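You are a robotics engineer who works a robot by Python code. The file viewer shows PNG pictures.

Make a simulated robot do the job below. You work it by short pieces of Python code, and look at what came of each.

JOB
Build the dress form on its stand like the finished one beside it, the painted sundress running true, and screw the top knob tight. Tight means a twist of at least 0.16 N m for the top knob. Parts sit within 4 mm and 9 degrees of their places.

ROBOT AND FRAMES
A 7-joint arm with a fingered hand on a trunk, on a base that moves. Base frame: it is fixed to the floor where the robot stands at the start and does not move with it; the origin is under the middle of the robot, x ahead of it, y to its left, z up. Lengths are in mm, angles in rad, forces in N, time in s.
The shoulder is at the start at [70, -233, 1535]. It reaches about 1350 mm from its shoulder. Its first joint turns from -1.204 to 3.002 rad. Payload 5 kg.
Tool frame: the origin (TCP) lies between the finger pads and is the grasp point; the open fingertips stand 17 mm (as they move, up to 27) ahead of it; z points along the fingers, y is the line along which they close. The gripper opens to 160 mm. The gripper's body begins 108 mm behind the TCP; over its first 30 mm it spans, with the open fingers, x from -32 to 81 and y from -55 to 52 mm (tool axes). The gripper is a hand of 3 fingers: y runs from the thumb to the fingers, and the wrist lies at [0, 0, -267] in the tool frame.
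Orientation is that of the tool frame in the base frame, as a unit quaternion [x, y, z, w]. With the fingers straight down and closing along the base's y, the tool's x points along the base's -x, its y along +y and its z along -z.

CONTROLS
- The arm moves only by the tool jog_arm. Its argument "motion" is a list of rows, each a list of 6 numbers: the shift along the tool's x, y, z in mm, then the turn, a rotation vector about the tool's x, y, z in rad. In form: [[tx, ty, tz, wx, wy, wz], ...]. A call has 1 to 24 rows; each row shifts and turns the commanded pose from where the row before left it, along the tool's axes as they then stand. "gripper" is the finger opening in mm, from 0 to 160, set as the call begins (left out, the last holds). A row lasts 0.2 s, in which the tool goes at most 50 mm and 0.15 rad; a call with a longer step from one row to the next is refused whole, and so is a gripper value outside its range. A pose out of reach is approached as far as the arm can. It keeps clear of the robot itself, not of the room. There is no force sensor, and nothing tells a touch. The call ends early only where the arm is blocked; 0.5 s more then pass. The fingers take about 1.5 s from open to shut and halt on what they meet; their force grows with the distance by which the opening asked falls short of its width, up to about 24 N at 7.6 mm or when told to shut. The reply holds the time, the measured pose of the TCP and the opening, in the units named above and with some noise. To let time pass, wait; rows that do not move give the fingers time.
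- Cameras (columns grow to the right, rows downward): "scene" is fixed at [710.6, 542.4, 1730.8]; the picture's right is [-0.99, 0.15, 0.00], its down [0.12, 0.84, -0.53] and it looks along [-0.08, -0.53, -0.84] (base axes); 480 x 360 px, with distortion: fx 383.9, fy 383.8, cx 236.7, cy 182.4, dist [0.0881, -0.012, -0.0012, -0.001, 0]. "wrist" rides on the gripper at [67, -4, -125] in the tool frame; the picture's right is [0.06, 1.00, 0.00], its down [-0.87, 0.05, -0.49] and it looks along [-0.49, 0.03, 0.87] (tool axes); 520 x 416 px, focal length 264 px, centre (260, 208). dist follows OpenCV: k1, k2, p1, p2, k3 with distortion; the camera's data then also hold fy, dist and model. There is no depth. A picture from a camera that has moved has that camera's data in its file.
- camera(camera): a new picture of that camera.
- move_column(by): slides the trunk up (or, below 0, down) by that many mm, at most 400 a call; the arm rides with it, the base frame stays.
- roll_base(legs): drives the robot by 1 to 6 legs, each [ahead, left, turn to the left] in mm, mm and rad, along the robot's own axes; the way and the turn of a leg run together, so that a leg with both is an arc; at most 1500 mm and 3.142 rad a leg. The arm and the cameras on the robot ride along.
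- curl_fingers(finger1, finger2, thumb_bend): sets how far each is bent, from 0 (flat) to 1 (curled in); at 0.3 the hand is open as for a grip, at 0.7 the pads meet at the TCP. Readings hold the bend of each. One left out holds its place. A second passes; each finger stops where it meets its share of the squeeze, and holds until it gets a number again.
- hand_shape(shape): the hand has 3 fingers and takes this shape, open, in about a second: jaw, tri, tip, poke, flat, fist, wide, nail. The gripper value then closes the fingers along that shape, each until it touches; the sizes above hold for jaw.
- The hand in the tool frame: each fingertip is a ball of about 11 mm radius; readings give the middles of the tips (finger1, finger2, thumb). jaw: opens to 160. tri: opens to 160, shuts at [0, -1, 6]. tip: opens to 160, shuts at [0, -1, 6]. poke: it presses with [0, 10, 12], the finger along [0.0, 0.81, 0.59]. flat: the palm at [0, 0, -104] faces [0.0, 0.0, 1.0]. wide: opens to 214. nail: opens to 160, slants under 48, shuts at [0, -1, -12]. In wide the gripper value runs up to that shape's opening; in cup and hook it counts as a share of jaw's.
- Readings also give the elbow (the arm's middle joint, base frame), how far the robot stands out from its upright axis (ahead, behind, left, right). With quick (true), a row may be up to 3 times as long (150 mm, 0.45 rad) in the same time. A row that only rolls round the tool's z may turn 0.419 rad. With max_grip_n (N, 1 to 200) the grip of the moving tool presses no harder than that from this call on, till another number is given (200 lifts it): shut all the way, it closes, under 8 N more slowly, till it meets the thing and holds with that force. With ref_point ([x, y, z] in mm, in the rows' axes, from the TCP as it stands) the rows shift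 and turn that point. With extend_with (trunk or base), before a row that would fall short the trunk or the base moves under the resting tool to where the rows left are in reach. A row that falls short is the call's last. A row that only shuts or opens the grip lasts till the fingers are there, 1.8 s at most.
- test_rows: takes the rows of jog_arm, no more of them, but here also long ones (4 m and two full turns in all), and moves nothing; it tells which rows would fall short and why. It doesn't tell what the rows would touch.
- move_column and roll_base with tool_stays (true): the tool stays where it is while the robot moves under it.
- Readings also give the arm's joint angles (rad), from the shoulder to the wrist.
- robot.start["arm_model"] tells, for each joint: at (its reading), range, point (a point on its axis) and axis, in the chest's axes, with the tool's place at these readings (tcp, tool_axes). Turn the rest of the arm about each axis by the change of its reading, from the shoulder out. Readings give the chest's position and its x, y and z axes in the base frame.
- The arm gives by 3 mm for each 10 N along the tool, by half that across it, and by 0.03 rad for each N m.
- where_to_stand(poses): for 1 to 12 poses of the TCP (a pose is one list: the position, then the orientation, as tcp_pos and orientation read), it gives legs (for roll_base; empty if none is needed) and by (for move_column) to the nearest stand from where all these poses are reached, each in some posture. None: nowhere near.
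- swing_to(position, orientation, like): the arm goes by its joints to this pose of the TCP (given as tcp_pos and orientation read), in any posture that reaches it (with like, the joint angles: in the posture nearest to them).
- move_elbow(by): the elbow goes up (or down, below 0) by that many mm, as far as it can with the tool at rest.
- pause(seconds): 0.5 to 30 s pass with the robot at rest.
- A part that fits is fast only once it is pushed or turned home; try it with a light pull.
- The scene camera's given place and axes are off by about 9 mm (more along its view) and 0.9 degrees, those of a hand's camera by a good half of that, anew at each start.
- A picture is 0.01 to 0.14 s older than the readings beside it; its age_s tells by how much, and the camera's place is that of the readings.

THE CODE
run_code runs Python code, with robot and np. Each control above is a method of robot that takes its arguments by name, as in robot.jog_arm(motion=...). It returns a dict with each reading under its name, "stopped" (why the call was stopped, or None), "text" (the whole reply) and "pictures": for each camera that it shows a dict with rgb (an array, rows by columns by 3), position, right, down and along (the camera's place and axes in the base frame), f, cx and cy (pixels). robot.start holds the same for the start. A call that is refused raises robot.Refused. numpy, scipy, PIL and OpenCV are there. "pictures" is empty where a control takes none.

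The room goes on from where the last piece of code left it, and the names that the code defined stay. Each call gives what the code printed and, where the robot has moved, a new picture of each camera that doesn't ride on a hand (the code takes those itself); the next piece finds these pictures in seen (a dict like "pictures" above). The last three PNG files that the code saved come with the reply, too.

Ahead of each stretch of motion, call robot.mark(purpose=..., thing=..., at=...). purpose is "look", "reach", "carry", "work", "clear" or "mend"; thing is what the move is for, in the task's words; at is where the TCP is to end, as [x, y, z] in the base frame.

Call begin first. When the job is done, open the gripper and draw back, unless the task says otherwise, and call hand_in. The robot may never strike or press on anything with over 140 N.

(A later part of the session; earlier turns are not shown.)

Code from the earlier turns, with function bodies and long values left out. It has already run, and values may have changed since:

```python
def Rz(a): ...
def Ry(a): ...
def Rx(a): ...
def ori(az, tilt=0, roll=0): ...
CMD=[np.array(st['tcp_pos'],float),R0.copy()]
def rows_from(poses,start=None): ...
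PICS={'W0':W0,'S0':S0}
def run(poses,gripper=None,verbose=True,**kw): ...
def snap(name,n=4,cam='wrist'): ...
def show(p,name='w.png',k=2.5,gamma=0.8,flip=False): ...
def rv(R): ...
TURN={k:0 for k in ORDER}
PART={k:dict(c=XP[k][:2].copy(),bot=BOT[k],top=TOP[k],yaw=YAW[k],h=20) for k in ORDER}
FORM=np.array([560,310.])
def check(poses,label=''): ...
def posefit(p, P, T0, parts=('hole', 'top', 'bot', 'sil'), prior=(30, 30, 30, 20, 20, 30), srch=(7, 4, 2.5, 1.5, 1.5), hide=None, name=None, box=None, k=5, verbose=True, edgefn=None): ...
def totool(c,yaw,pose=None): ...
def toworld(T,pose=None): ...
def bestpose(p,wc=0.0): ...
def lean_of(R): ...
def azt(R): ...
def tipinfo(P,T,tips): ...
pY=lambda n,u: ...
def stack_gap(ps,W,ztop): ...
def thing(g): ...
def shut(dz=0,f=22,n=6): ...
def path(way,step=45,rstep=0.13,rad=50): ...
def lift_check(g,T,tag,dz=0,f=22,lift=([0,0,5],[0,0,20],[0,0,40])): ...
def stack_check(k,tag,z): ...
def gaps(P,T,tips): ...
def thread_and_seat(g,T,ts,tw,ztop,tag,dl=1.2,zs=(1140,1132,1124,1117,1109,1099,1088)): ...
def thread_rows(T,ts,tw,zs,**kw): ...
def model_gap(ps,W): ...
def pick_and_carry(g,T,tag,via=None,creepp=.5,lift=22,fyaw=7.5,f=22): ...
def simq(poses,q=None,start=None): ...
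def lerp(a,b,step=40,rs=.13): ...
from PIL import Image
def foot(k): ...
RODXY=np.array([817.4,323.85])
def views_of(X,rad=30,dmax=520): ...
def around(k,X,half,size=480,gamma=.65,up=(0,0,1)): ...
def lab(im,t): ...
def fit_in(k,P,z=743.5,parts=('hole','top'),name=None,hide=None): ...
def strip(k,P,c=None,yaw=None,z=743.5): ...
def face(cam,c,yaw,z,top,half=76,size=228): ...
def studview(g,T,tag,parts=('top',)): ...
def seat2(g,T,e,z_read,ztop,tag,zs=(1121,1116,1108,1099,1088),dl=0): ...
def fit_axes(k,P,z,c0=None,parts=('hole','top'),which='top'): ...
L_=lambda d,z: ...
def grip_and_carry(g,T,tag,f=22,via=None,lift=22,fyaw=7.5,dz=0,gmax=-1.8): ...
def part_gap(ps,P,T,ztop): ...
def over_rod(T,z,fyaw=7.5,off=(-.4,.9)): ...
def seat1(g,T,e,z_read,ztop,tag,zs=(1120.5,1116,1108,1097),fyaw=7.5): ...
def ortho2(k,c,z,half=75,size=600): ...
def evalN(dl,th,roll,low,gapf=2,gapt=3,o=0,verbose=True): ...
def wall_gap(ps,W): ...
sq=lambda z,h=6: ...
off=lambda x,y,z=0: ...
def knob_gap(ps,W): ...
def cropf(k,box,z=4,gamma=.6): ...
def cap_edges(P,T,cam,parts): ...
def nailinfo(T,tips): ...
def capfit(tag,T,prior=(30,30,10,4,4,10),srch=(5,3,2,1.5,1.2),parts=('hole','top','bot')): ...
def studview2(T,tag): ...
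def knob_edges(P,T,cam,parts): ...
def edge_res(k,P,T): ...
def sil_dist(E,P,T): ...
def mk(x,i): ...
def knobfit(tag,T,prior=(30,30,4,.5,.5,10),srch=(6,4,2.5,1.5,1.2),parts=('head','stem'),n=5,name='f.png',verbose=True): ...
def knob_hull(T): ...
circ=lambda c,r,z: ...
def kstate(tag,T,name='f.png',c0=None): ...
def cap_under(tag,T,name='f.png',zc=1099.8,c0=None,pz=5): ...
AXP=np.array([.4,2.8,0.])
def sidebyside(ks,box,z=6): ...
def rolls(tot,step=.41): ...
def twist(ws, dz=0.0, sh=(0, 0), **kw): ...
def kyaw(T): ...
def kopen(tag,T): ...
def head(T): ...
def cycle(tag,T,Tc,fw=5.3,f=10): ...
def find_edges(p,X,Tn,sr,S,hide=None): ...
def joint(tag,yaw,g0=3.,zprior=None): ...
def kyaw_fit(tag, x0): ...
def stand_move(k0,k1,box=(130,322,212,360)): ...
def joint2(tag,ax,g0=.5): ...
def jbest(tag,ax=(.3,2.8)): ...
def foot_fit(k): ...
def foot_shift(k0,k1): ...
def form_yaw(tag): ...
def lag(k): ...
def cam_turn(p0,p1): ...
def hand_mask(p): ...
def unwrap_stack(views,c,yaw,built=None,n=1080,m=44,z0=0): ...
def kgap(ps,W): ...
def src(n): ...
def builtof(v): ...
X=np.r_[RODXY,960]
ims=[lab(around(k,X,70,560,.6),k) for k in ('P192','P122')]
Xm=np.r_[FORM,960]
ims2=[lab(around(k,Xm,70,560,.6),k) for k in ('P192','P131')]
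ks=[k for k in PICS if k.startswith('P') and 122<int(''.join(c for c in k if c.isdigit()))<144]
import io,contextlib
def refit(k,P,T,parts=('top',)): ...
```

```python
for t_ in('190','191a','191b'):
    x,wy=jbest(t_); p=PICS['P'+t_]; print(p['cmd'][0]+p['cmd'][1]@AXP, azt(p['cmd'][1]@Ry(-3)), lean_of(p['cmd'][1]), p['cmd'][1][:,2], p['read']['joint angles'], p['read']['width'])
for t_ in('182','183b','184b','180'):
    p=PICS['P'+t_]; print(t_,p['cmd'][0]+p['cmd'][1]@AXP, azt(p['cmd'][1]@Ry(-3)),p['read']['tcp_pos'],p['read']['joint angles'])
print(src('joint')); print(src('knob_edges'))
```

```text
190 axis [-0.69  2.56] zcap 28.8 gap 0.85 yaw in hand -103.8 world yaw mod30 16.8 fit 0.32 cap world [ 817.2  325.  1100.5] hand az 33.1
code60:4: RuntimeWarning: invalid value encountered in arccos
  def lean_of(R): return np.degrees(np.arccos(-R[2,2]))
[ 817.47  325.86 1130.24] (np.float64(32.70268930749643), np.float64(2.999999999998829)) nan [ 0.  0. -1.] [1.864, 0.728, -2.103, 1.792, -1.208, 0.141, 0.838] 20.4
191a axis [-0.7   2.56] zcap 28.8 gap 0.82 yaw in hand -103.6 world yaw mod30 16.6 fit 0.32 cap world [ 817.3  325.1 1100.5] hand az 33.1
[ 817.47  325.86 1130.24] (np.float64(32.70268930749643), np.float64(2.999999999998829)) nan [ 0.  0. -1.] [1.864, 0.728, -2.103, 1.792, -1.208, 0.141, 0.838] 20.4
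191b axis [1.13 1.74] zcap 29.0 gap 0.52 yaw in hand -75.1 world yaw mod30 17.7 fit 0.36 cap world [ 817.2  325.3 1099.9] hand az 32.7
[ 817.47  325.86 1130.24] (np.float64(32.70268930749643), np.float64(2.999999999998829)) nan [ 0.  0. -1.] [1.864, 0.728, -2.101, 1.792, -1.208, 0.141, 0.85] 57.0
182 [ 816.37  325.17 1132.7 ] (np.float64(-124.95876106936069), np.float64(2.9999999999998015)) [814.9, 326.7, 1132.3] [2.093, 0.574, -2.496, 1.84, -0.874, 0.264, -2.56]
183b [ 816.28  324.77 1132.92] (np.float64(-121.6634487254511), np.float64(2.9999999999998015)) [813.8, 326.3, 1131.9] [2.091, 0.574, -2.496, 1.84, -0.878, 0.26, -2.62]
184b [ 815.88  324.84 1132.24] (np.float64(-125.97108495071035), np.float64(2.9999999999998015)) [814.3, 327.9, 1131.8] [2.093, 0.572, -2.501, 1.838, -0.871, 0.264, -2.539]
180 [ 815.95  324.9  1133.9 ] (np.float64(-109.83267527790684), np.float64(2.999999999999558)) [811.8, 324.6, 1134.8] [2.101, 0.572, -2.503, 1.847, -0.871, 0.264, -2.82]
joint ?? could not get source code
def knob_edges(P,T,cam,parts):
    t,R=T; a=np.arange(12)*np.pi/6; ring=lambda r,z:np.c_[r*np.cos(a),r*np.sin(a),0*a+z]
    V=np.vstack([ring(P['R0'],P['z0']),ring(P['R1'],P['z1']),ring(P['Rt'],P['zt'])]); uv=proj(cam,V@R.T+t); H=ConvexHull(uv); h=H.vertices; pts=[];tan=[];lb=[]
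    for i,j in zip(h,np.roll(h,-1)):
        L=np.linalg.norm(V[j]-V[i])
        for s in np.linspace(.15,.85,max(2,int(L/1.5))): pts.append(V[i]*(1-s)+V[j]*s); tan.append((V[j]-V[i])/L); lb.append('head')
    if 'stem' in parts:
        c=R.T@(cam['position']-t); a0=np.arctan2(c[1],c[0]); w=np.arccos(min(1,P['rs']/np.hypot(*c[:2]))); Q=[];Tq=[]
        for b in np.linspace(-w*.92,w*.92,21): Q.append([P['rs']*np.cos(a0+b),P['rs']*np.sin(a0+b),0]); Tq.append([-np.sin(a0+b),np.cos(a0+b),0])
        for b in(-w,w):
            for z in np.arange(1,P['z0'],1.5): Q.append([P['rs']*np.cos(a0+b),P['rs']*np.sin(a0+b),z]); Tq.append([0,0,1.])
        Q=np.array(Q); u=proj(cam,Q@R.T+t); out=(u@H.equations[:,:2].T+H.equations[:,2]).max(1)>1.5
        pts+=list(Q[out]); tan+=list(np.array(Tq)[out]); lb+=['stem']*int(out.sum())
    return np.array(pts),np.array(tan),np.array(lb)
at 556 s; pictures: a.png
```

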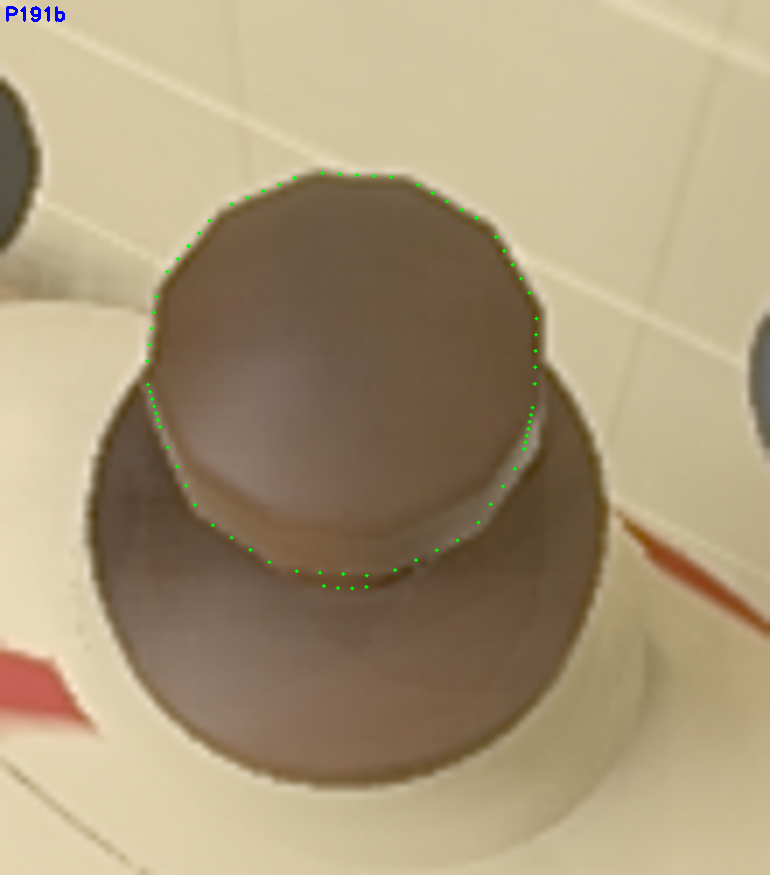

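```python
Rv=ori(40,30); Rh=ori(-58.5,0); hv=np.array([817.2,325.1,1163.])-Rh@AXP
ps1=lerp(CMD,(np.array([752,188,1112.]),Rv),step=28,rs=.125)
print(len(ps1),kgap(ps1,60),model_gap(ps1,90),stack_gap(ps1,90,1068))
ok=check(ps1)
if ok and model_gap(ps1,90)>40 and stack_gap(ps1,90,1068)[0]>25:
    robot.mark(purpose='mend',thing='top knob',at=[float(v) for v in hv])
    run(ps1,gripper=70,max_grip_n=200); p=snap('P193',8)
    show(p,'w.png',2.5,.6,flip=True)
    Image.fromarray(np.hstack([lab(around('P193',np.r_[RODXY,960],70,640,.6),'mine'),lab(around('P193',np.r_[FORM,960],70,640,.6),'model')])).save('a.png')
```

```text
5 [159, 142, 126, 111, 97] 110 (67, 103)
 n 5 err 0.0 arm clear [105. 232. 313.] hand-model 124 swing 107..108 marg [1.18 1.12 0.46 0.26 0.65 1.58 2.56] qend [ 1.78  1.33 -2.09  2.26 -0.82 -0.43  0.44]
    every row is in reach
t 557.2 tcp [ 751.8  188.7 1112.4] err [-0.2  0.7  0.4] rot [-0.49  0.01 -0.31] w 68.9 q [1.7, 1.328, -2.03, 2.255, -0.817, -0.452, 0.431] elbow [510.8, -324.0, 1555.5] None
at 557 s; pictures: scene, w.png, a.png
```

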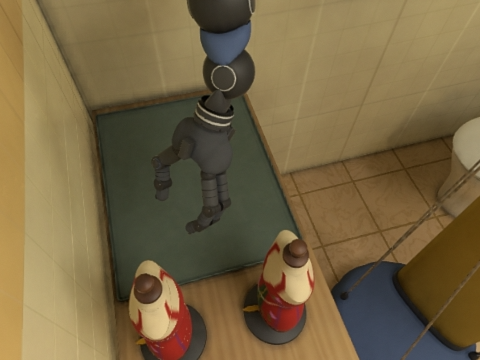

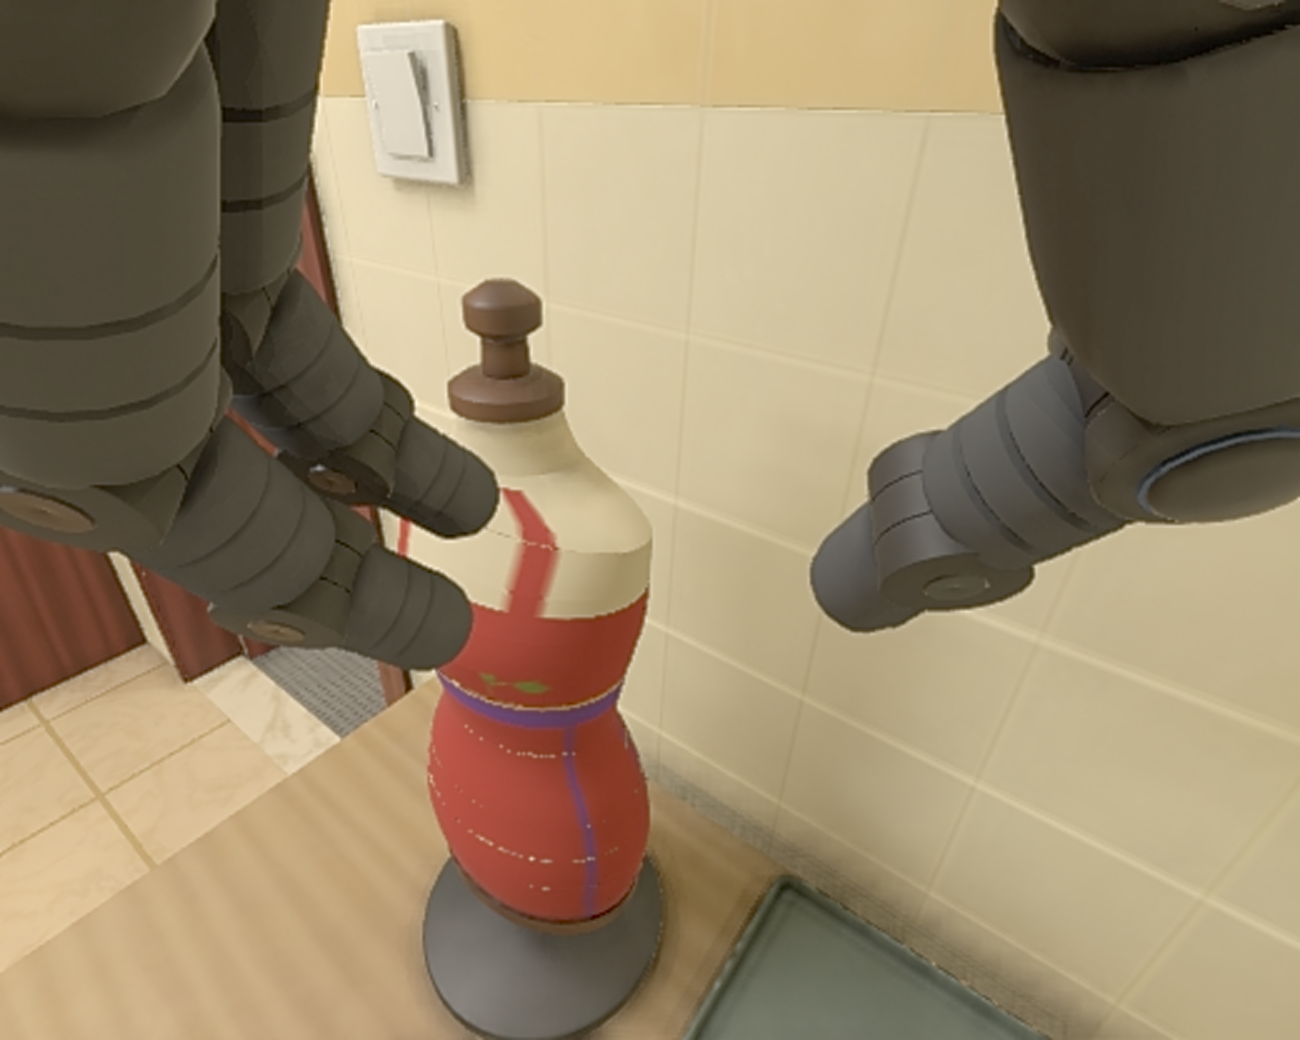

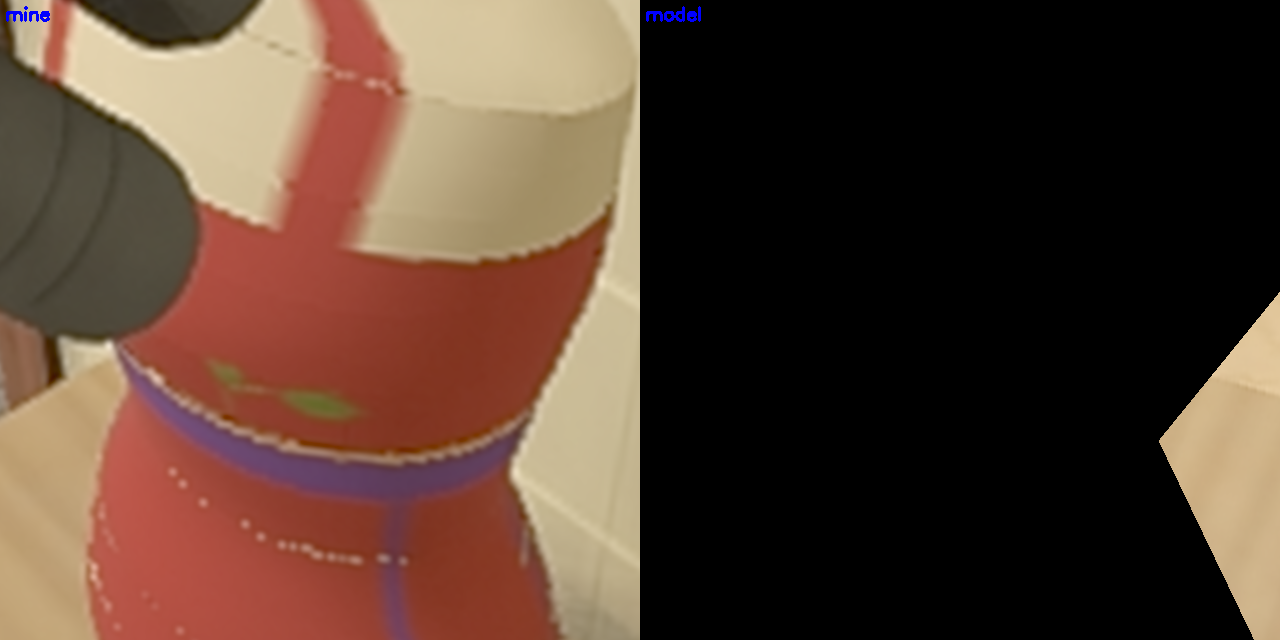

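```python
a=(CMD[0].copy(),CMD[1].copy()); n=15; ps=[]
for i in range(1,n+1):
    s=i/n; u=1-(1-s)**1.35
    xy=a[0][:2]+(hv[:2]-a[0][:2])*u; z=a[0][2]+(hv[2]-a[0][2])*(1-(1-s)**2.5)+14*np.sin(np.pi*s)
    ps.append((np.r_[xy,z],ori(40+(-58.5-40)*s,30*(1-s))))
rw=np.array(rows_from(ps)); print(np.linalg.norm(rw[:,:3],axis=1).round(),np.linalg.norm(rw[:,3:],axis=1).round(3))
kg=kgap(ps,60); wg=wall_gap(ps,60); print(kg,wg,model_gap(ps,70),stack_gap(ps,70,1068))
if check(ps) and min(kg)>8 and min(wg)>20 and model_gap(ps,70)>40:
    run(ps,gripper=37); 
    Tk=totool([817.2,325.2,1100.4],17.); Tk=knobfit('194',Tk)
    print('yaw in hand',kyaw(Tk))
```

```text
[17. 16. 15. 15. 14. 13. 12. 11. 10.  9.  9.  8.  7.  6.  5.] [0.12 0.12 0.12 0.12 0.12 0.12 0.12 0.12 0.12 0.12 0.12 0.12 0.12 0.12 0.12]
[80, 63, 48, 36, 26, 21, 20, 18, 17, 18, 18, 19, 21, 23, 23] [174, 172, 170, 164, 153, 142, 131, 119, 107, 94, 82, 70, 61, 53, 48] 115 (61, 32)
 n 15 err 0.0 arm clear [ 97. 224. 277.] hand-model 126 swing 108..113 marg [1.15 1.17 0.55 0.26 0.06 1.54 0.59] qend [ 1.74  0.78 -1.87  1.79 -1.37  0.08  2.41]
    every row is in reach
t 560.7 tcp [ 814.3  323.3 1162.9] err [-0.72  0.   -0.1 ] rot [-0.2   0.11 -0.07] w 36.1 q [1.862, 0.75, -2.037, 1.812, -1.271, 0.14, 2.443] elbow [676.8, -61.2, 1650.7] None
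T [ 0.91  1.89 60.61] read (array([ 815.86,  324.39, 1102.02]), np.float64(15.855626141828001), array([0.  , 0.08])) h [54.5 54.2 56.3] gap [5.8 6.5 5.4]
yaw in hand 105.61536670306906
at 561 s; pictures: scene, f.png
```

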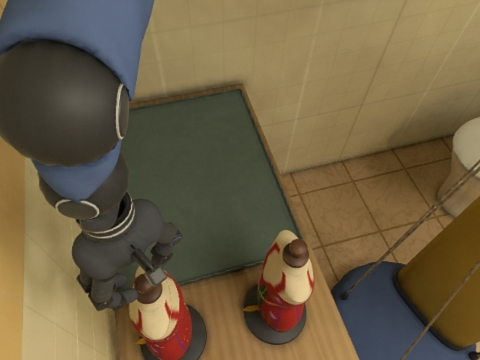

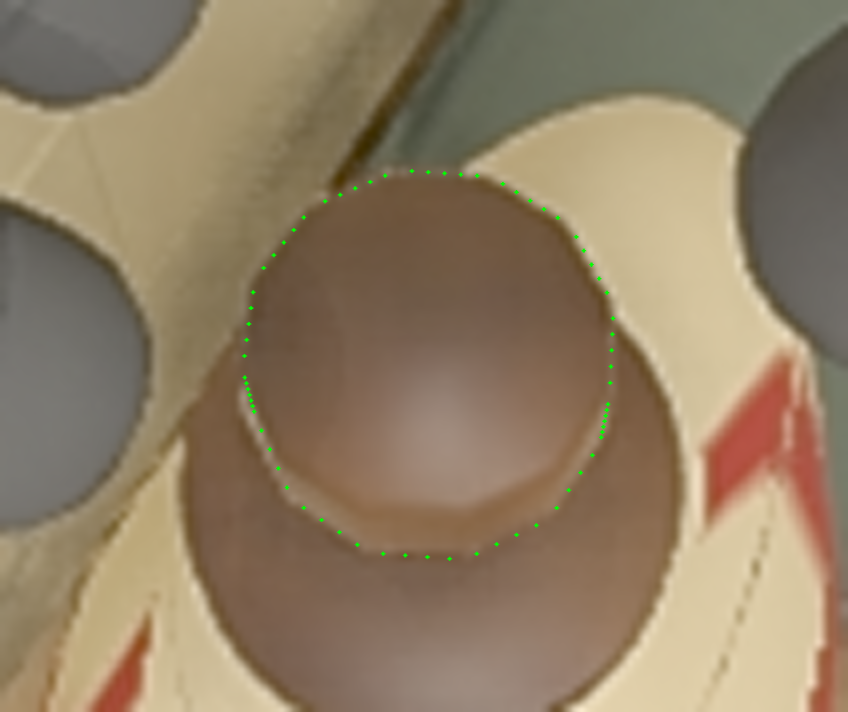

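```python
tg=CMD[0]+[0,0,-33.3]+CMD[1]@np.array([-.2,-.6,0]); a=CMD[0].copy()
ps=[(a+(tg-a)*s,CMD[1]) for s in(.35,.75,.95,1)]
robot.mark(purpose='mend',thing='top knob',at=[float(v) for v in tg])
run(ps); p=snap('P195',6); x,wy=jbest('195'); print(p['read']['fingertips'])
```

```text
t 561.9 tcp [ 814.3  323.2 1128.9] err [-0.31  0.39 -0.8 ] rot [-0.2   0.11 -0.07] w 36.1 q [1.827, 0.742, -2.058, 1.799, -1.23, 0.11, 2.442] elbow [684.8, -57.2, 1633.4] None
195 axis [-0.37  2.9 ] zcap 28.2 gap 1.24 yaw in hand -75.4 world yaw mod30 16.8 fit 0.29 cap world [ 816.6  324.  1100.3] hand az -58.5
[[15.5, 29.0, 6.1], [-14.9, 29.2, 6.4], [-0.2, -29.7, 4.4]]
at 562 s; pictures: scene, a.png
```

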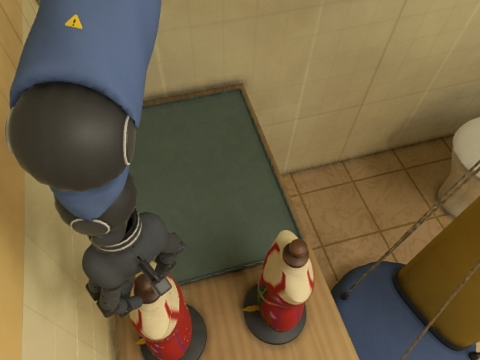

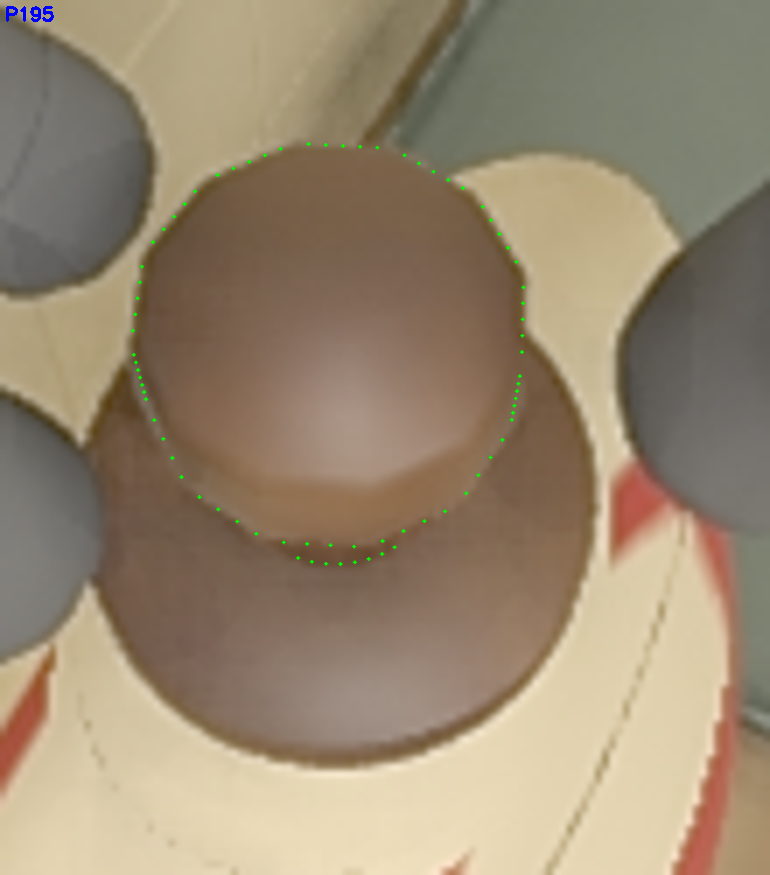

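```python
robot.mark(purpose='mend',thing='top knob',at=[float(v) for v in CMD[0]])
r=twist([0.]*4+[-.06,-.1,-.14,-.2,-.2],dz=-.7,sh=(-.5,0),gripper=0.,max_grip_n=200)
p=snap('P196',6); x,wy=jbest('196'); print(p['read']['fingertips'],'lag',lag('196'))
```

```text
t 564.7 tcp [ 816.9  321.8 1129.6] err [ 0.35  0.39 -0.8 ] rot [-0.17  0.38 -0.61] w 18.9 q [1.873, 0.726, -2.131, 1.799, -1.18, 0.14, 1.756] allow [1.222, -4.712] None
196 axis [0.34 3.66] zcap 28.6 gap 1.34 yaw in hand -74.0 world yaw mod30 25.3 fit 0.22 cap world [ 817.2  324.9 1100.5] hand az -18.7
[[15.4, 20.4, 5.8], [-14.6, 20.1, 5.3], [-0.3, -20.3, 4.3]] lag (np.float64(-0.61), np.float64(-0.6))
at 565 s; pictures: scene, a.png
```

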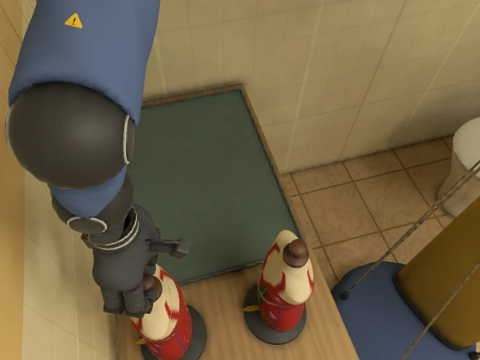

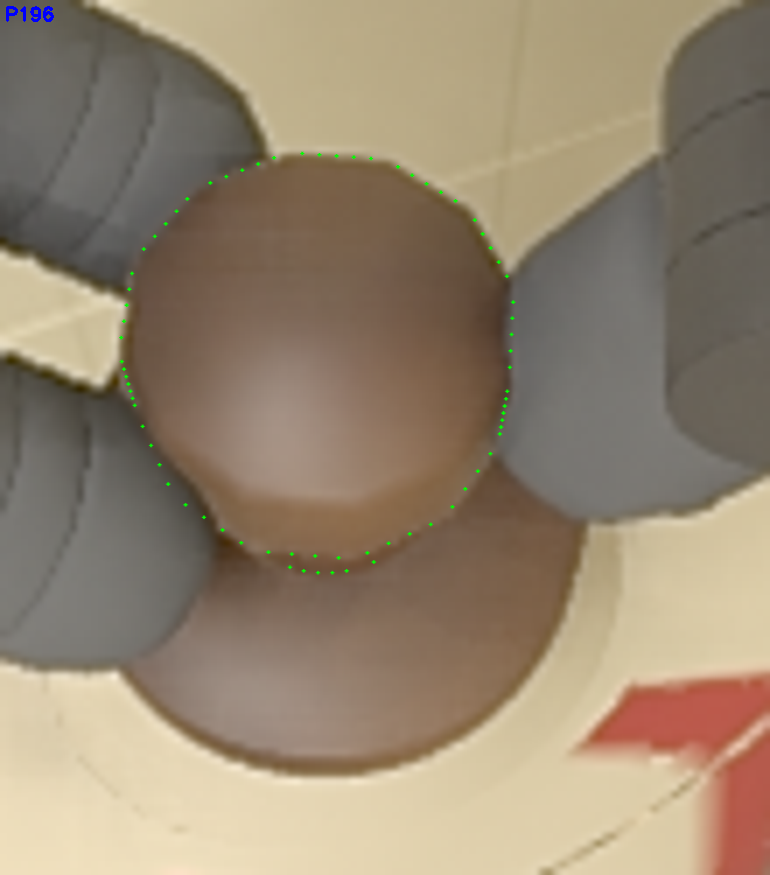

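```python
r=twist(rolls(-4.58),dz=-1.2,sh=(0,.5),max_grip_n=12,gripper=0.)
p=snap('P197',6); x,wy=jbest('197'); print(p['read']['fingertips'],'lag',lag('197')); UNS=5.28
```

```text
t 567.8 tcp [ 814.9  325.9 1129.4] err [ 0.38  0.37 -2.2 ] rot [-0.24  0.39  0.15] w 18.1 q [2.079, 0.574, -2.496, 1.834, -0.871, 0.255, -2.723] allow [5.76, -0.175] None
197 axis [0.78 3.39] zcap 28.8 gap 1.10 yaw in hand -74.3 world yaw mod30 18.4 fit 0.25 cap world [ 817.2  325.2 1101. ] hand az -115.9
[[15.4, 20.4, 5.8], [-15.0, 20.3, 5.5], [-0.3, -20.3, 4.3]] lag (np.float64(0.15), np.float64(0.14))
at 568 s; pictures: scene, a.png
```

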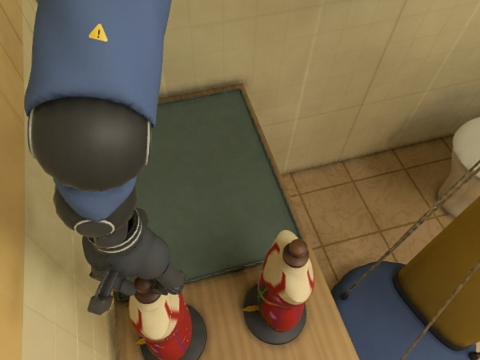

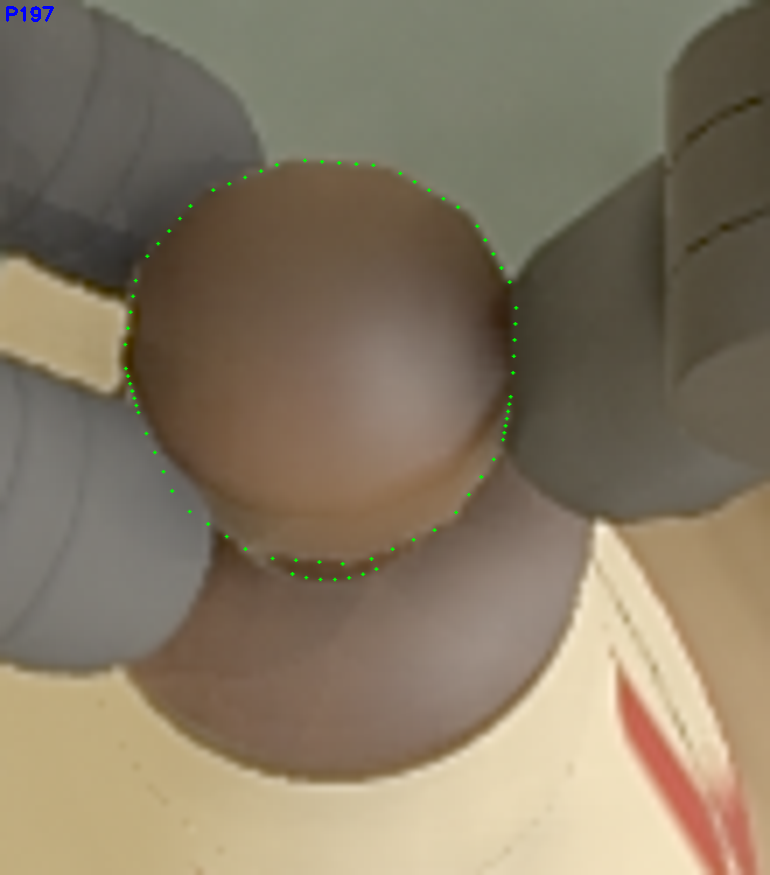

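```python
def ccw(tag,x,fw=5.28,bk=5.236,f=10):
    global UNS
    e=(x[4]+75.5+15)%30-15
    r=twist([0.]+rolls(bk+np.radians(e)),dz=0.,gripper=37.,max_grip_n=200); snap('P'+tag+'a',6); x,wy=jbest(tag+'a')
    if np.linalg.norm(x[:2]-AXP[:2])>3 or abs((x[4]+75.5+15)%30-15)>6: print('CHECK'); return x,False
    sh=np.clip(x[:2]-AXP[:2],-1,1)*.7; dz=float(np.clip(x[2]-x[3]-27.9,-1,1))*.7-1.15
    r=twist([0.]*4+rolls(-fw),dz=dz,sh=sh,gripper=0.,max_grip_n=f); snap('P'+tag+'b',6); x2,wy=jbest(tag+'b'); UNS+=fw; print('unscrewed',UNS,'slip',x2[4]-x[4])
    return x2,abs(x2[4]-x[4])<6
robot.mark(purpose='mend',thing='top knob',at=[float(v) for v in CMD[0]])
x,ok=ccw('198',x)
```

```text
t 572.4 tcp [ 815.1  323.2 1132.3] err [0.03 0.39 0.7 ] rot [-0.36  0.06 -0.16] w 38.0 q [1.765, 0.763, -1.957, 1.791, -1.304, 0.075, 2.402] allow [0.524, -5.411] None
198a axis [0.22 2.11] zcap 31.2 gap 2.41 yaw in hand -74.7 world yaw mod30 17.3 fit 0.31 cap world [ 817.3  324.2 1100.8] hand az -57.3
t 577.7 tcp [ 815.6  325.6 1131.2] err [ 1.44  0.5  -0.92] rot [-0.16  0.03  0.11] w 20.6 q [2.082, 0.574, -2.499, 1.838, -0.871, 0.251, -2.745] allow [5.934, -0.175] None
198b axis [0.77 1.92] zcap 30.0 gap 2.01 yaw in hand -73.5 world yaw mod30 18.9 fit 0.23 cap world [ 817.4  325.5 1101.2] hand az -114.6
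unscrewed 10.56 slip 1.1792996585594864
at 578 s; pictures: scene, a.png
```

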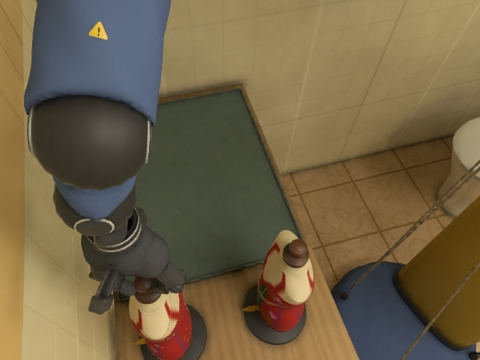

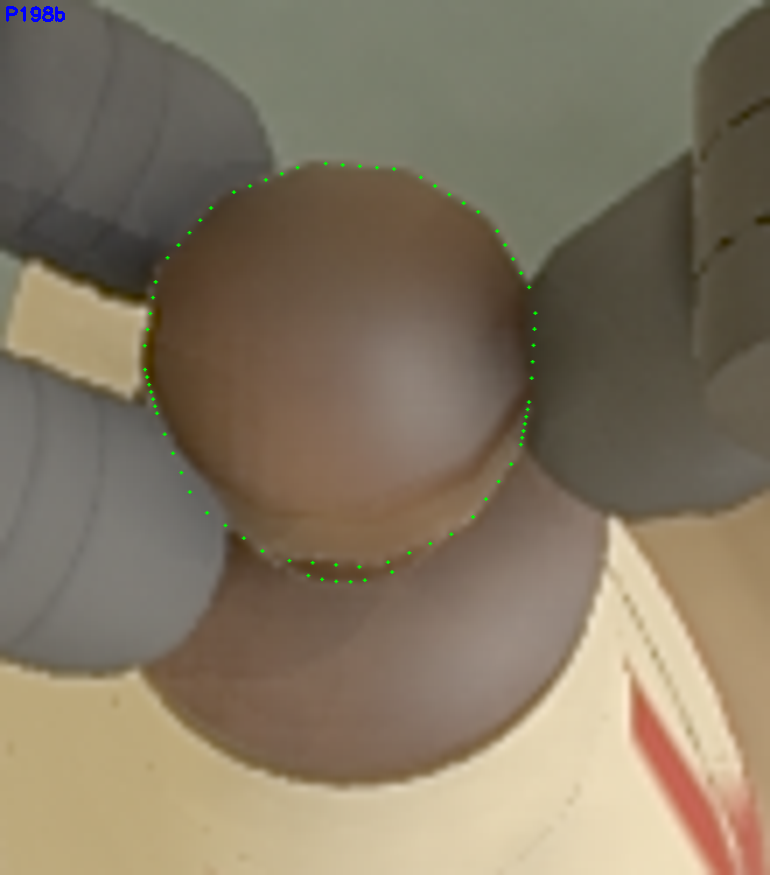

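```python
x,ok=ccw('199',x,fw=5.26)
if ok: x,ok=ccw('200',x,fw=5.26)
```

```text
t 582.3 tcp [ 815.3  322.7 1130.6] err [ 0.55  0.27 -1.52] rot [-0.36  0.06  0.01] w 37.2 q [1.768, 0.764, -1.963, 1.794, -1.297, 0.077, 2.389] allow [0.524, -5.411] None
199a axis [0.48 3.16] zcap 31.0 gap 3.00 yaw in hand -74.7 world yaw mod30 18.0 fit 0.33 cap world [ 817.5  324.4 1100.4] hand az -56.7
t 587.7 tcp [ 815.1  326.6 1130.6] err [ 0.75  1.28 -2.61] rot [-0.32  0.07  0.03] w 19.8 q [2.082, 0.574, -2.496, 1.838, -0.874, 0.251, -2.73] allow [5.934, -0.175] None
199b axis [0.3  2.72] zcap 29.6 gap 2.48 yaw in hand -75.2 world yaw mod30 19.8 fit 0.24 cap world [ 817.4  326.  1101.4] hand az -115.3
unscrewed 15.82 slip -0.4477172854646625
t 592.2 tcp [ 815.   322.9 1131.6] err [ 0.04  0.33 -1.61] rot [-0.36  0.06 -0.51] w 36.6 q [1.763, 0.763, -1.96, 1.792, -1.299, 0.073, 2.382] allow [0.698, -5.411] None
200a axis [-0.45  2.71] zcap 31.1 gap 3.65 yaw in hand -104.5 world yaw mod30 18.5 fit 0.30 cap world [ 817.7  324.  1100.1] hand az -56.0
t 597.3 tcp [ 814.7  325.7 1132.3] err [ 0.08  0.96 -2.38] rot [-0.25  0.39  0.24] w 20.1 q [2.086, 0.576, -2.496, 1.836, -0.876, 0.26, -2.754] allow [5.934, -0.175] None
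200b axis [0.94 2.32] zcap 31.2 gap 3.32 yaw in hand -73.8 world yaw mod30 19.6 fit 0.23 cap world [ 817.4  325.4 1101.1] hand az -114.2
unscrewed 21.08 slip 30.709324003922646
at 597 s; pictures: scene, a.png
```

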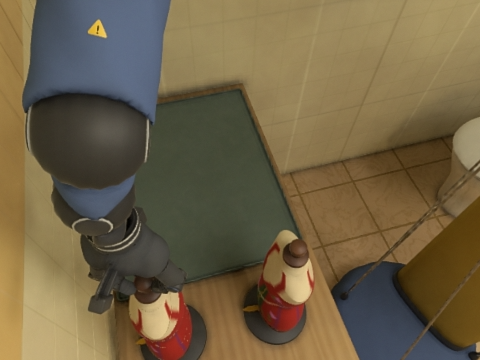

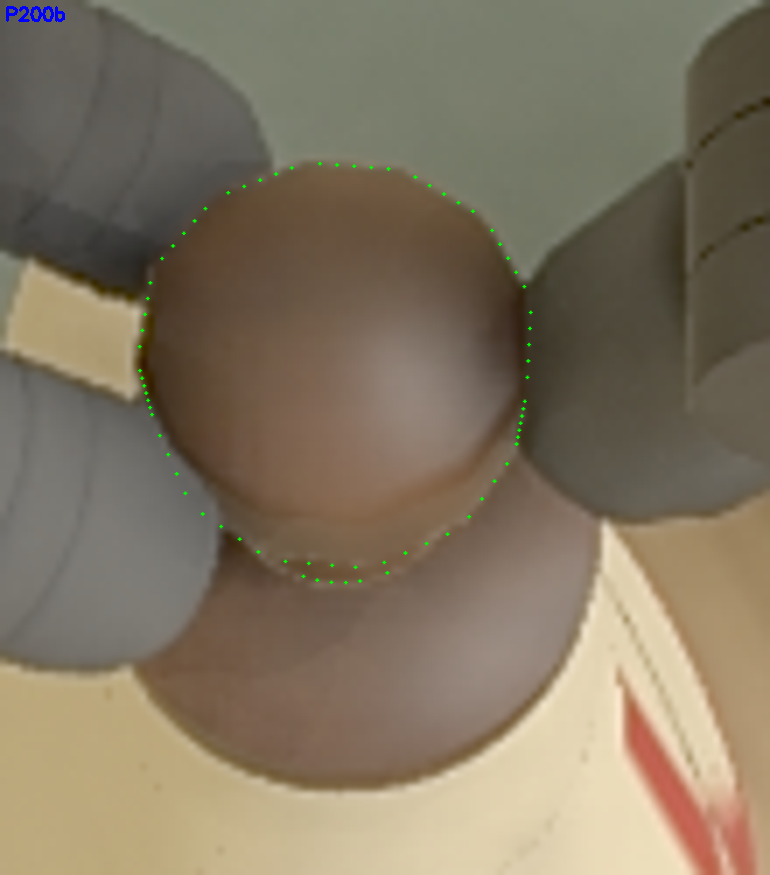

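```python
x,ok=ccw('201',x,fw=5.3)
a=CMD[0].copy(); run([(a+[0,0,z],CMD[1]) for z in(2,5)]); snap('P202',6)
with contextlib.redirect_stdout(io.StringIO()): 
    Tk=(np.array([.6,2.5,28.]),Rz(x[4])@np.diag([1,-1,-1.]))
Tk,Tc=kopen('202',Tk)
```

```text
t 602.0 tcp [ 814.8  322.  1133.5] err [-0.44 -0.05 -1.18] rot [-0.24  0.52 -0.37] w 36.3 q [1.775, 0.763, -1.969, 1.791, -1.297, 0.091, 2.382] allow [0.524, -5.411] None
201a axis [0.42 3.02] zcap 33.1 gap 4.68 yaw in hand -74.0 world yaw mod30 17.8 fit 0.34 cap world [ 817.6  324.  1100.4] hand az -56.2
t 607.2 tcp [ 814.5  324.8 1134.5] err [-0.21  0.06 -0.95] rot [-0.1   0.35  0.46] w 19.0 q [2.084, 0.576, -2.496, 1.836, -0.874, 0.26, -2.791] allow [5.934, -0.175] None
201b axis [1.95 2.83] zcap 29.9 gap 3.08 yaw in hand -76.4 world yaw mod30 24.3 fit 0.35 cap world [ 817.9  325.3 1103.9] hand az -112.1
unscrewed 26.38 slip -2.3725830087316666
t 607.9 tcp [ 814.5  325.2 1138.5] err [-0.21  0.46 -1.95] rot [-0.29  0.22 -0.02] w 19.0 q [2.059, 0.609, -2.431, 1.833, -0.941, 0.244, -2.808] elbow [671.1, -5.5, 1739.2] None
202 T [ 1.31  3.06 27.37] yaw in hand -75.8 cap [ 1.16  2.01 36.48] gap 9.11 cap world [ 816.38  325.81 1102.18] tips [[15.7, 21.4, 6.7], [-15.4, 19.6, 6.0], [-0.6, -20.2, 5.1]]
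at 608 s; pictures: scene, a.png, f.png
```

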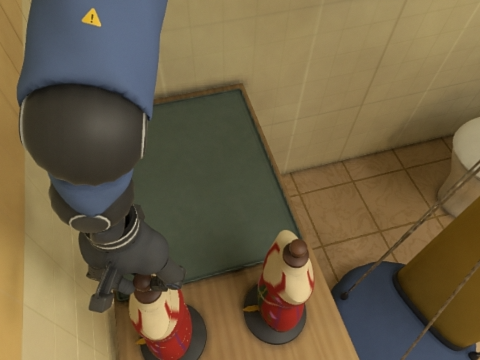

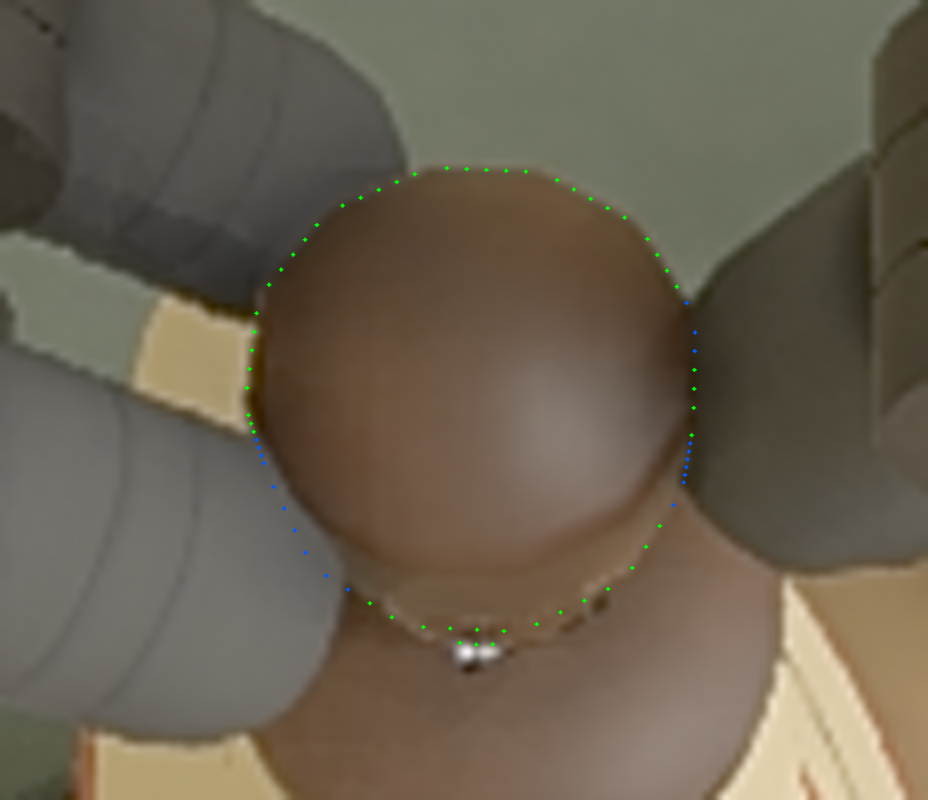

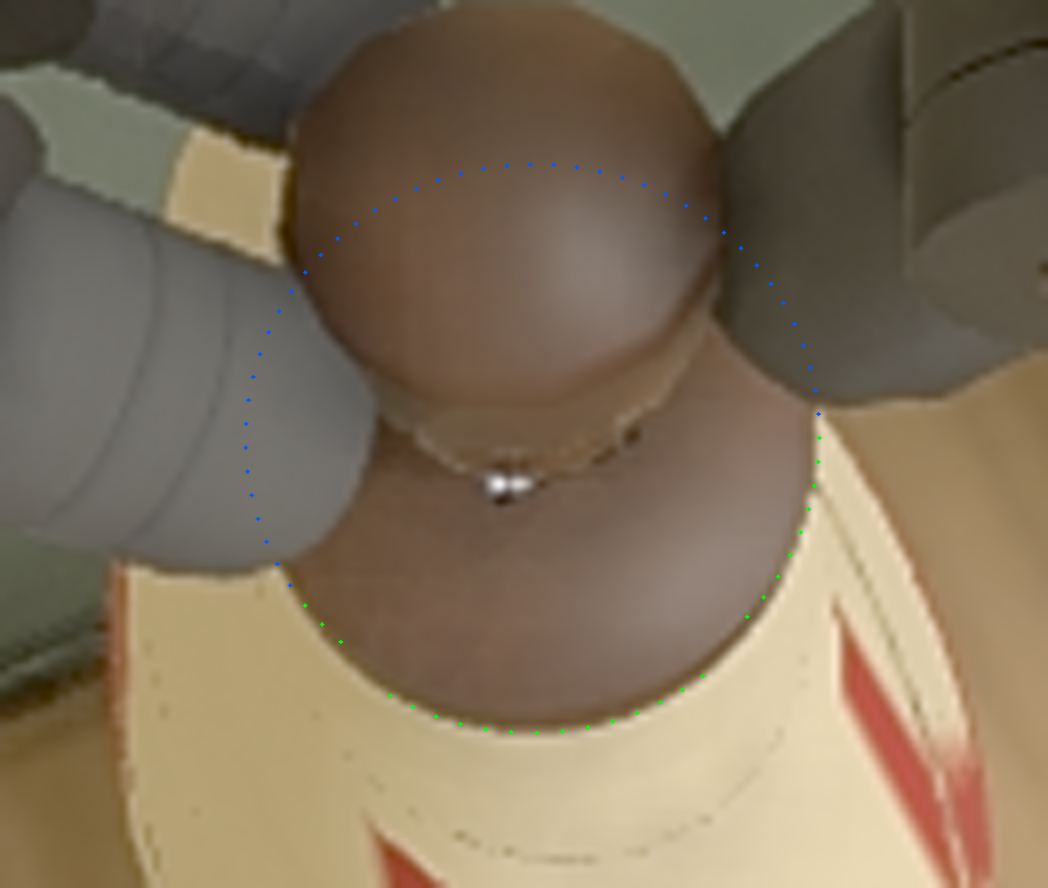

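```python
def flow(pts,azs,leans=None,vmax=42,wmax=.135,rad=60,ramp=(.25,.5,.8),rampe=(.75,.45,.2,.08),ref=np.zeros(3),rot=(0,1),roll=(0,0)):
    # a rounded polyline for the point ref (tool frame), the turn spread over the part rot of the way
    pts=[np.array(p,float) for p in pts]; P=[pts[0]]
    for i in range(1,len(pts)-1):
        a,b,c=pts[i-1:i+2]; ri=rad[i-1] if np.ndim(rad) else rad; r1=min(ri,np.linalg.norm(a-b)*(.5 if i>1 else .999)); r2=min(ri,np.linalg.norm(c-b)*(.5 if i<len(pts)-2 else .999))
        A=b+(a-b)/np.linalg.norm(a-b)*r1; C=b+(c-b)/np.linalg.norm(c-b)*r2
        P+=[(1-s)**2*A+2*s*(1-s)*b+s*s*C for s in np.linspace(0,1,16)]
    P=np.array(P+[pts[-1]]); S=np.r_[0,np.cumsum(np.linalg.norm(np.diff(P,axis=0),axis=1)+1e-9)]; leans=leans or (0,0)
    for n in range(1,120):
        w=np.r_[ramp,np.ones(n),rampe]; s=np.cumsum(w)/w.sum(); ps=[]
        for u in s:
            v=np.clip((u-rot[0])/(rot[1]-rot[0]),0,1); R=ori(azs[0]+(azs[1]-azs[0])*v,leans[0]+(leans[1]-leans[0])*v)@Rx(roll[0]+(roll[1]-roll[0])*v)
            ps.append((np.array([np.interp(u*S[-1],S,P[:,j]) for j in range(3)])-R@ref,R))
        rw=np.array(rows_from(ps))
        if np.linalg.norm(rw[:,:3],axis=1).max()<vmax and np.linalg.norm(rw[:,3:],axis=1).max()<wmax: return ps
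def azof(R): return np.degrees(np.arctan2(-R[1,0],-R[0,0]))
KSPOT=np.array([862,105.]); TKn=np.array([1.,2.8,27.6])
c0=CMD[0]+CMD[1]@TKn; az0=azof(CMD[1])%360; print(c0,az0)
ps=flow([c0,c0+[0,0,38],[*KSPOT+[-8,45],c0[2]+20],[*KSPOT,930],[*KSPOT,723.7+9]],(az0,112),rad=(18,110,60),ref=TKn,rot=(.03,.95),ramp=(.2,.35,.55,.8),vmax=44,wmax=.14,rampe=(.75,.45,.2))
ft=np.array([t+R@TKn for t,R in ps]); print(len(ps),ft.round())
print(wall_gap(ps,25),model_gap(ps,25),[stack_gap([q],25,1068)[0] for q in ps]); check(ps)
```

```text
[ 817.68  324.6  1112.85] 247.6815068339348
23 [[ 818.  325. 1119.]
 [ 818.  325. 1130.]
 [ 819.  321. 1146.]
 [ 823.  298. 1148.]
 [ 830.  268. 1145.]
 [ 836.  238. 1142.]
 [ 842.  209. 1136.]
 [ 847.  182. 1123.]
 [ 852.  160. 1102.]
 [ 855.  143. 1077.]
 [ 857.  132. 1048.]
 [ 859.  125. 1019.]
 [ 860.  118.  989.]
 [ 861.  112.  959.]
 [ 861.  108.  928.]
 [ 862.  106.  898.]
 [ 862.  105.  867.]
 [ 862.  105.  837.]
 [ 862.  105.  806.]
 [ 862.  105.  776.]
 [ 862.  105.  753.]
 [ 862.  105.  739.]
 [ 862.  105.  733.]]
[50, 50, 51, 53, 55, 48, 41, 35, 31, 28, 27, 27, 29, 32, 36, 41, 46, 39, 34, 31, 29, 29, 29] 171 [61, 71, 87, 90, 87, 84, 79, 76, 75, 72, 64, 53, 57, 70, 82, 93, 102, 100, 91, 88, 88, 88, 88]
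 n 23 err 0.0 arm clear [ 75. 224. 153.] hand-model 164 swing 130..136 marg [0.84 1.02 0.1  0.66 0.43 1.73 0.19] qend [ 1.39  0.81 -2.29  1.37 -0.72  0.03 -0.95]
    every row is in reach
at 608 s; pictures: scene
```

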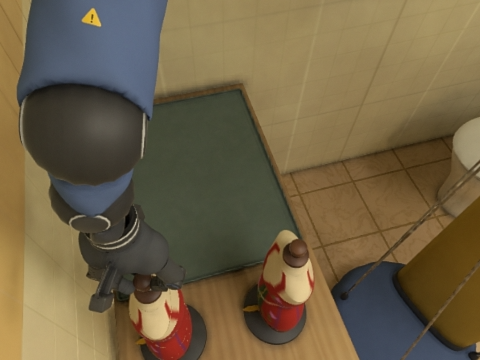

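```python
KSPOT=np.array([848,105.])
ps=flow([c0,c0+[0,0,38],[*KSPOT+[-8,45],c0[2]+20],[*KSPOT,930],[*KSPOT,723.7+7]],(az0,112),rad=(18,110,60),ref=TKn,rot=(.03,.95),ramp=(.2,.35,.55,.8),vmax=44,wmax=.14,rampe=(.75,.45,.2))
wg=wall_gap(ps,25); print(min(wg),model_gap(ps,25),stack_gap(ps,25,1068))
if check(ps) and min(wg)>25:
    robot.mark(purpose='mend',thing='top knob',at=[float(v) for v in ps[-1][0]-[0,0,7]])
    run(ps); Tk=knobfit('203',Tk,prior=(3,3,2,2,2,10),srch=(3,2,1.5,1.2),parts=('head',))
```

```text
41 171 (48, 17)
 n 23 err 0.0 arm clear [ 89. 214. 150.] hand-model 164 swing 129..136 marg [0.84 1.02 0.09 0.65 0.43 1.73 0.19] qend [ 1.4   0.82 -2.3   1.41 -0.71  0.   -0.93]
    every row is in reach
t 612.9 tcp [846.9 105.3 758.8] err [-3.32 -1.68  0.5 ] rot [-0.44  0.16  0.02] w 19.2 q [1.253, 0.883, -2.026, 1.389, -0.855, -0.091, -1.042] elbow [643.4, -136.9, 1408.2] None
T [ 1.27  3.25 27.98] read (array([844.73, 103.14, 730.35]), np.float64(7.954737462293691), array([-0.44,  0.67])) h [21.3 22.2 22.8] gap [-1.9 -2.  -2.5]
at 613 s; pictures: scene, f.png
```

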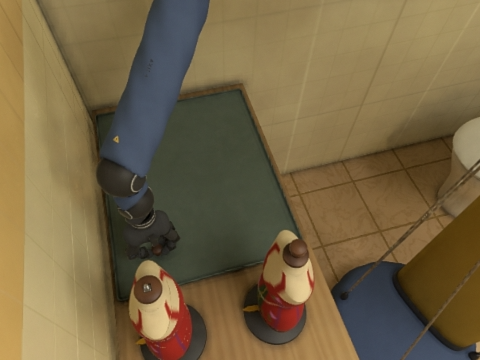

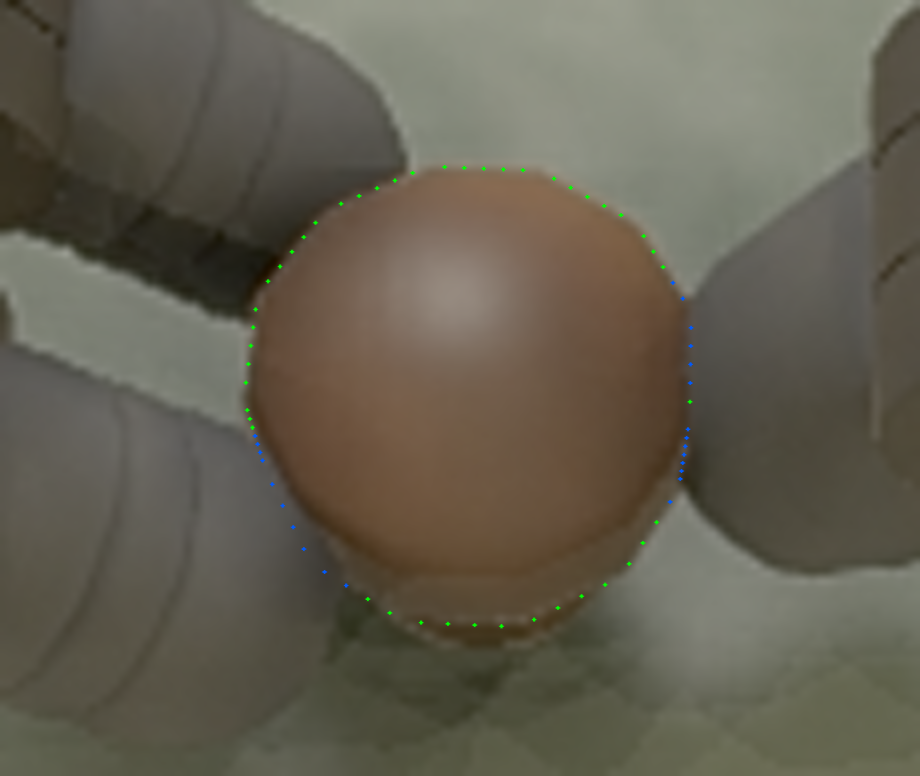

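```python
a=CMD[0].copy(); run([(a-[0,0,z],CMD[1]) for z in(4,6.5,7.6)])
robot.mark(purpose='mend',thing='top knob',at=[float(v) for v in CMD[0]+[0,0,40]])
run([(CMD[0].copy(),CMD[1])],gripper=40,max_grip_n=200)
Tk=knobfit('204',Tk,prior=(3,3,2,2,2,10),srch=(3,2,1.5,1.2),parts=('head','stem'))
KW=toworld(Tk,bestpose(PICS['P204'])); KCMD=toworld(Tk); print(KW,KCMD,kyaw(Tk))
```

```text
t 613.7 tcp [847.  106.1 752.4] err [-3.22 -0.88  1.7 ] rot [-0.44  0.16  0.17] w 19.1 q [1.243, 0.876, -2.026, 1.375, -0.845, -0.089, -1.047] elbow [644.0, -133.5, 1404.3] None
t 614.8 tcp [848.2 105.8 750.2] err [-2.02 -1.18 -0.5 ] rot [-0.41  0.    0.17] w 39.8 q [1.243, 0.874, -2.026, 1.374, -0.845, -0.089, -1.049] elbow [641.2, -133.4, 1401.7] None
T [ 0.6   3.7  26.92] read (array([845.35, 103.55, 722.97]), np.float64(7.7941425851133515), array([1.57, 0.11])) h [20.8 20.9 22.9] gap [6.  5.9 8.8]
(array([845.35, 103.55, 722.97]), np.float64(7.7941425851133515), array([1.57, 0.11])) (array([847.01, 105.03, 723.78]), np.float64(7.726952575084982), array([ 1.58, -0.14])) -75.72695257508498
at 615 s; pictures: scene, f.png
```

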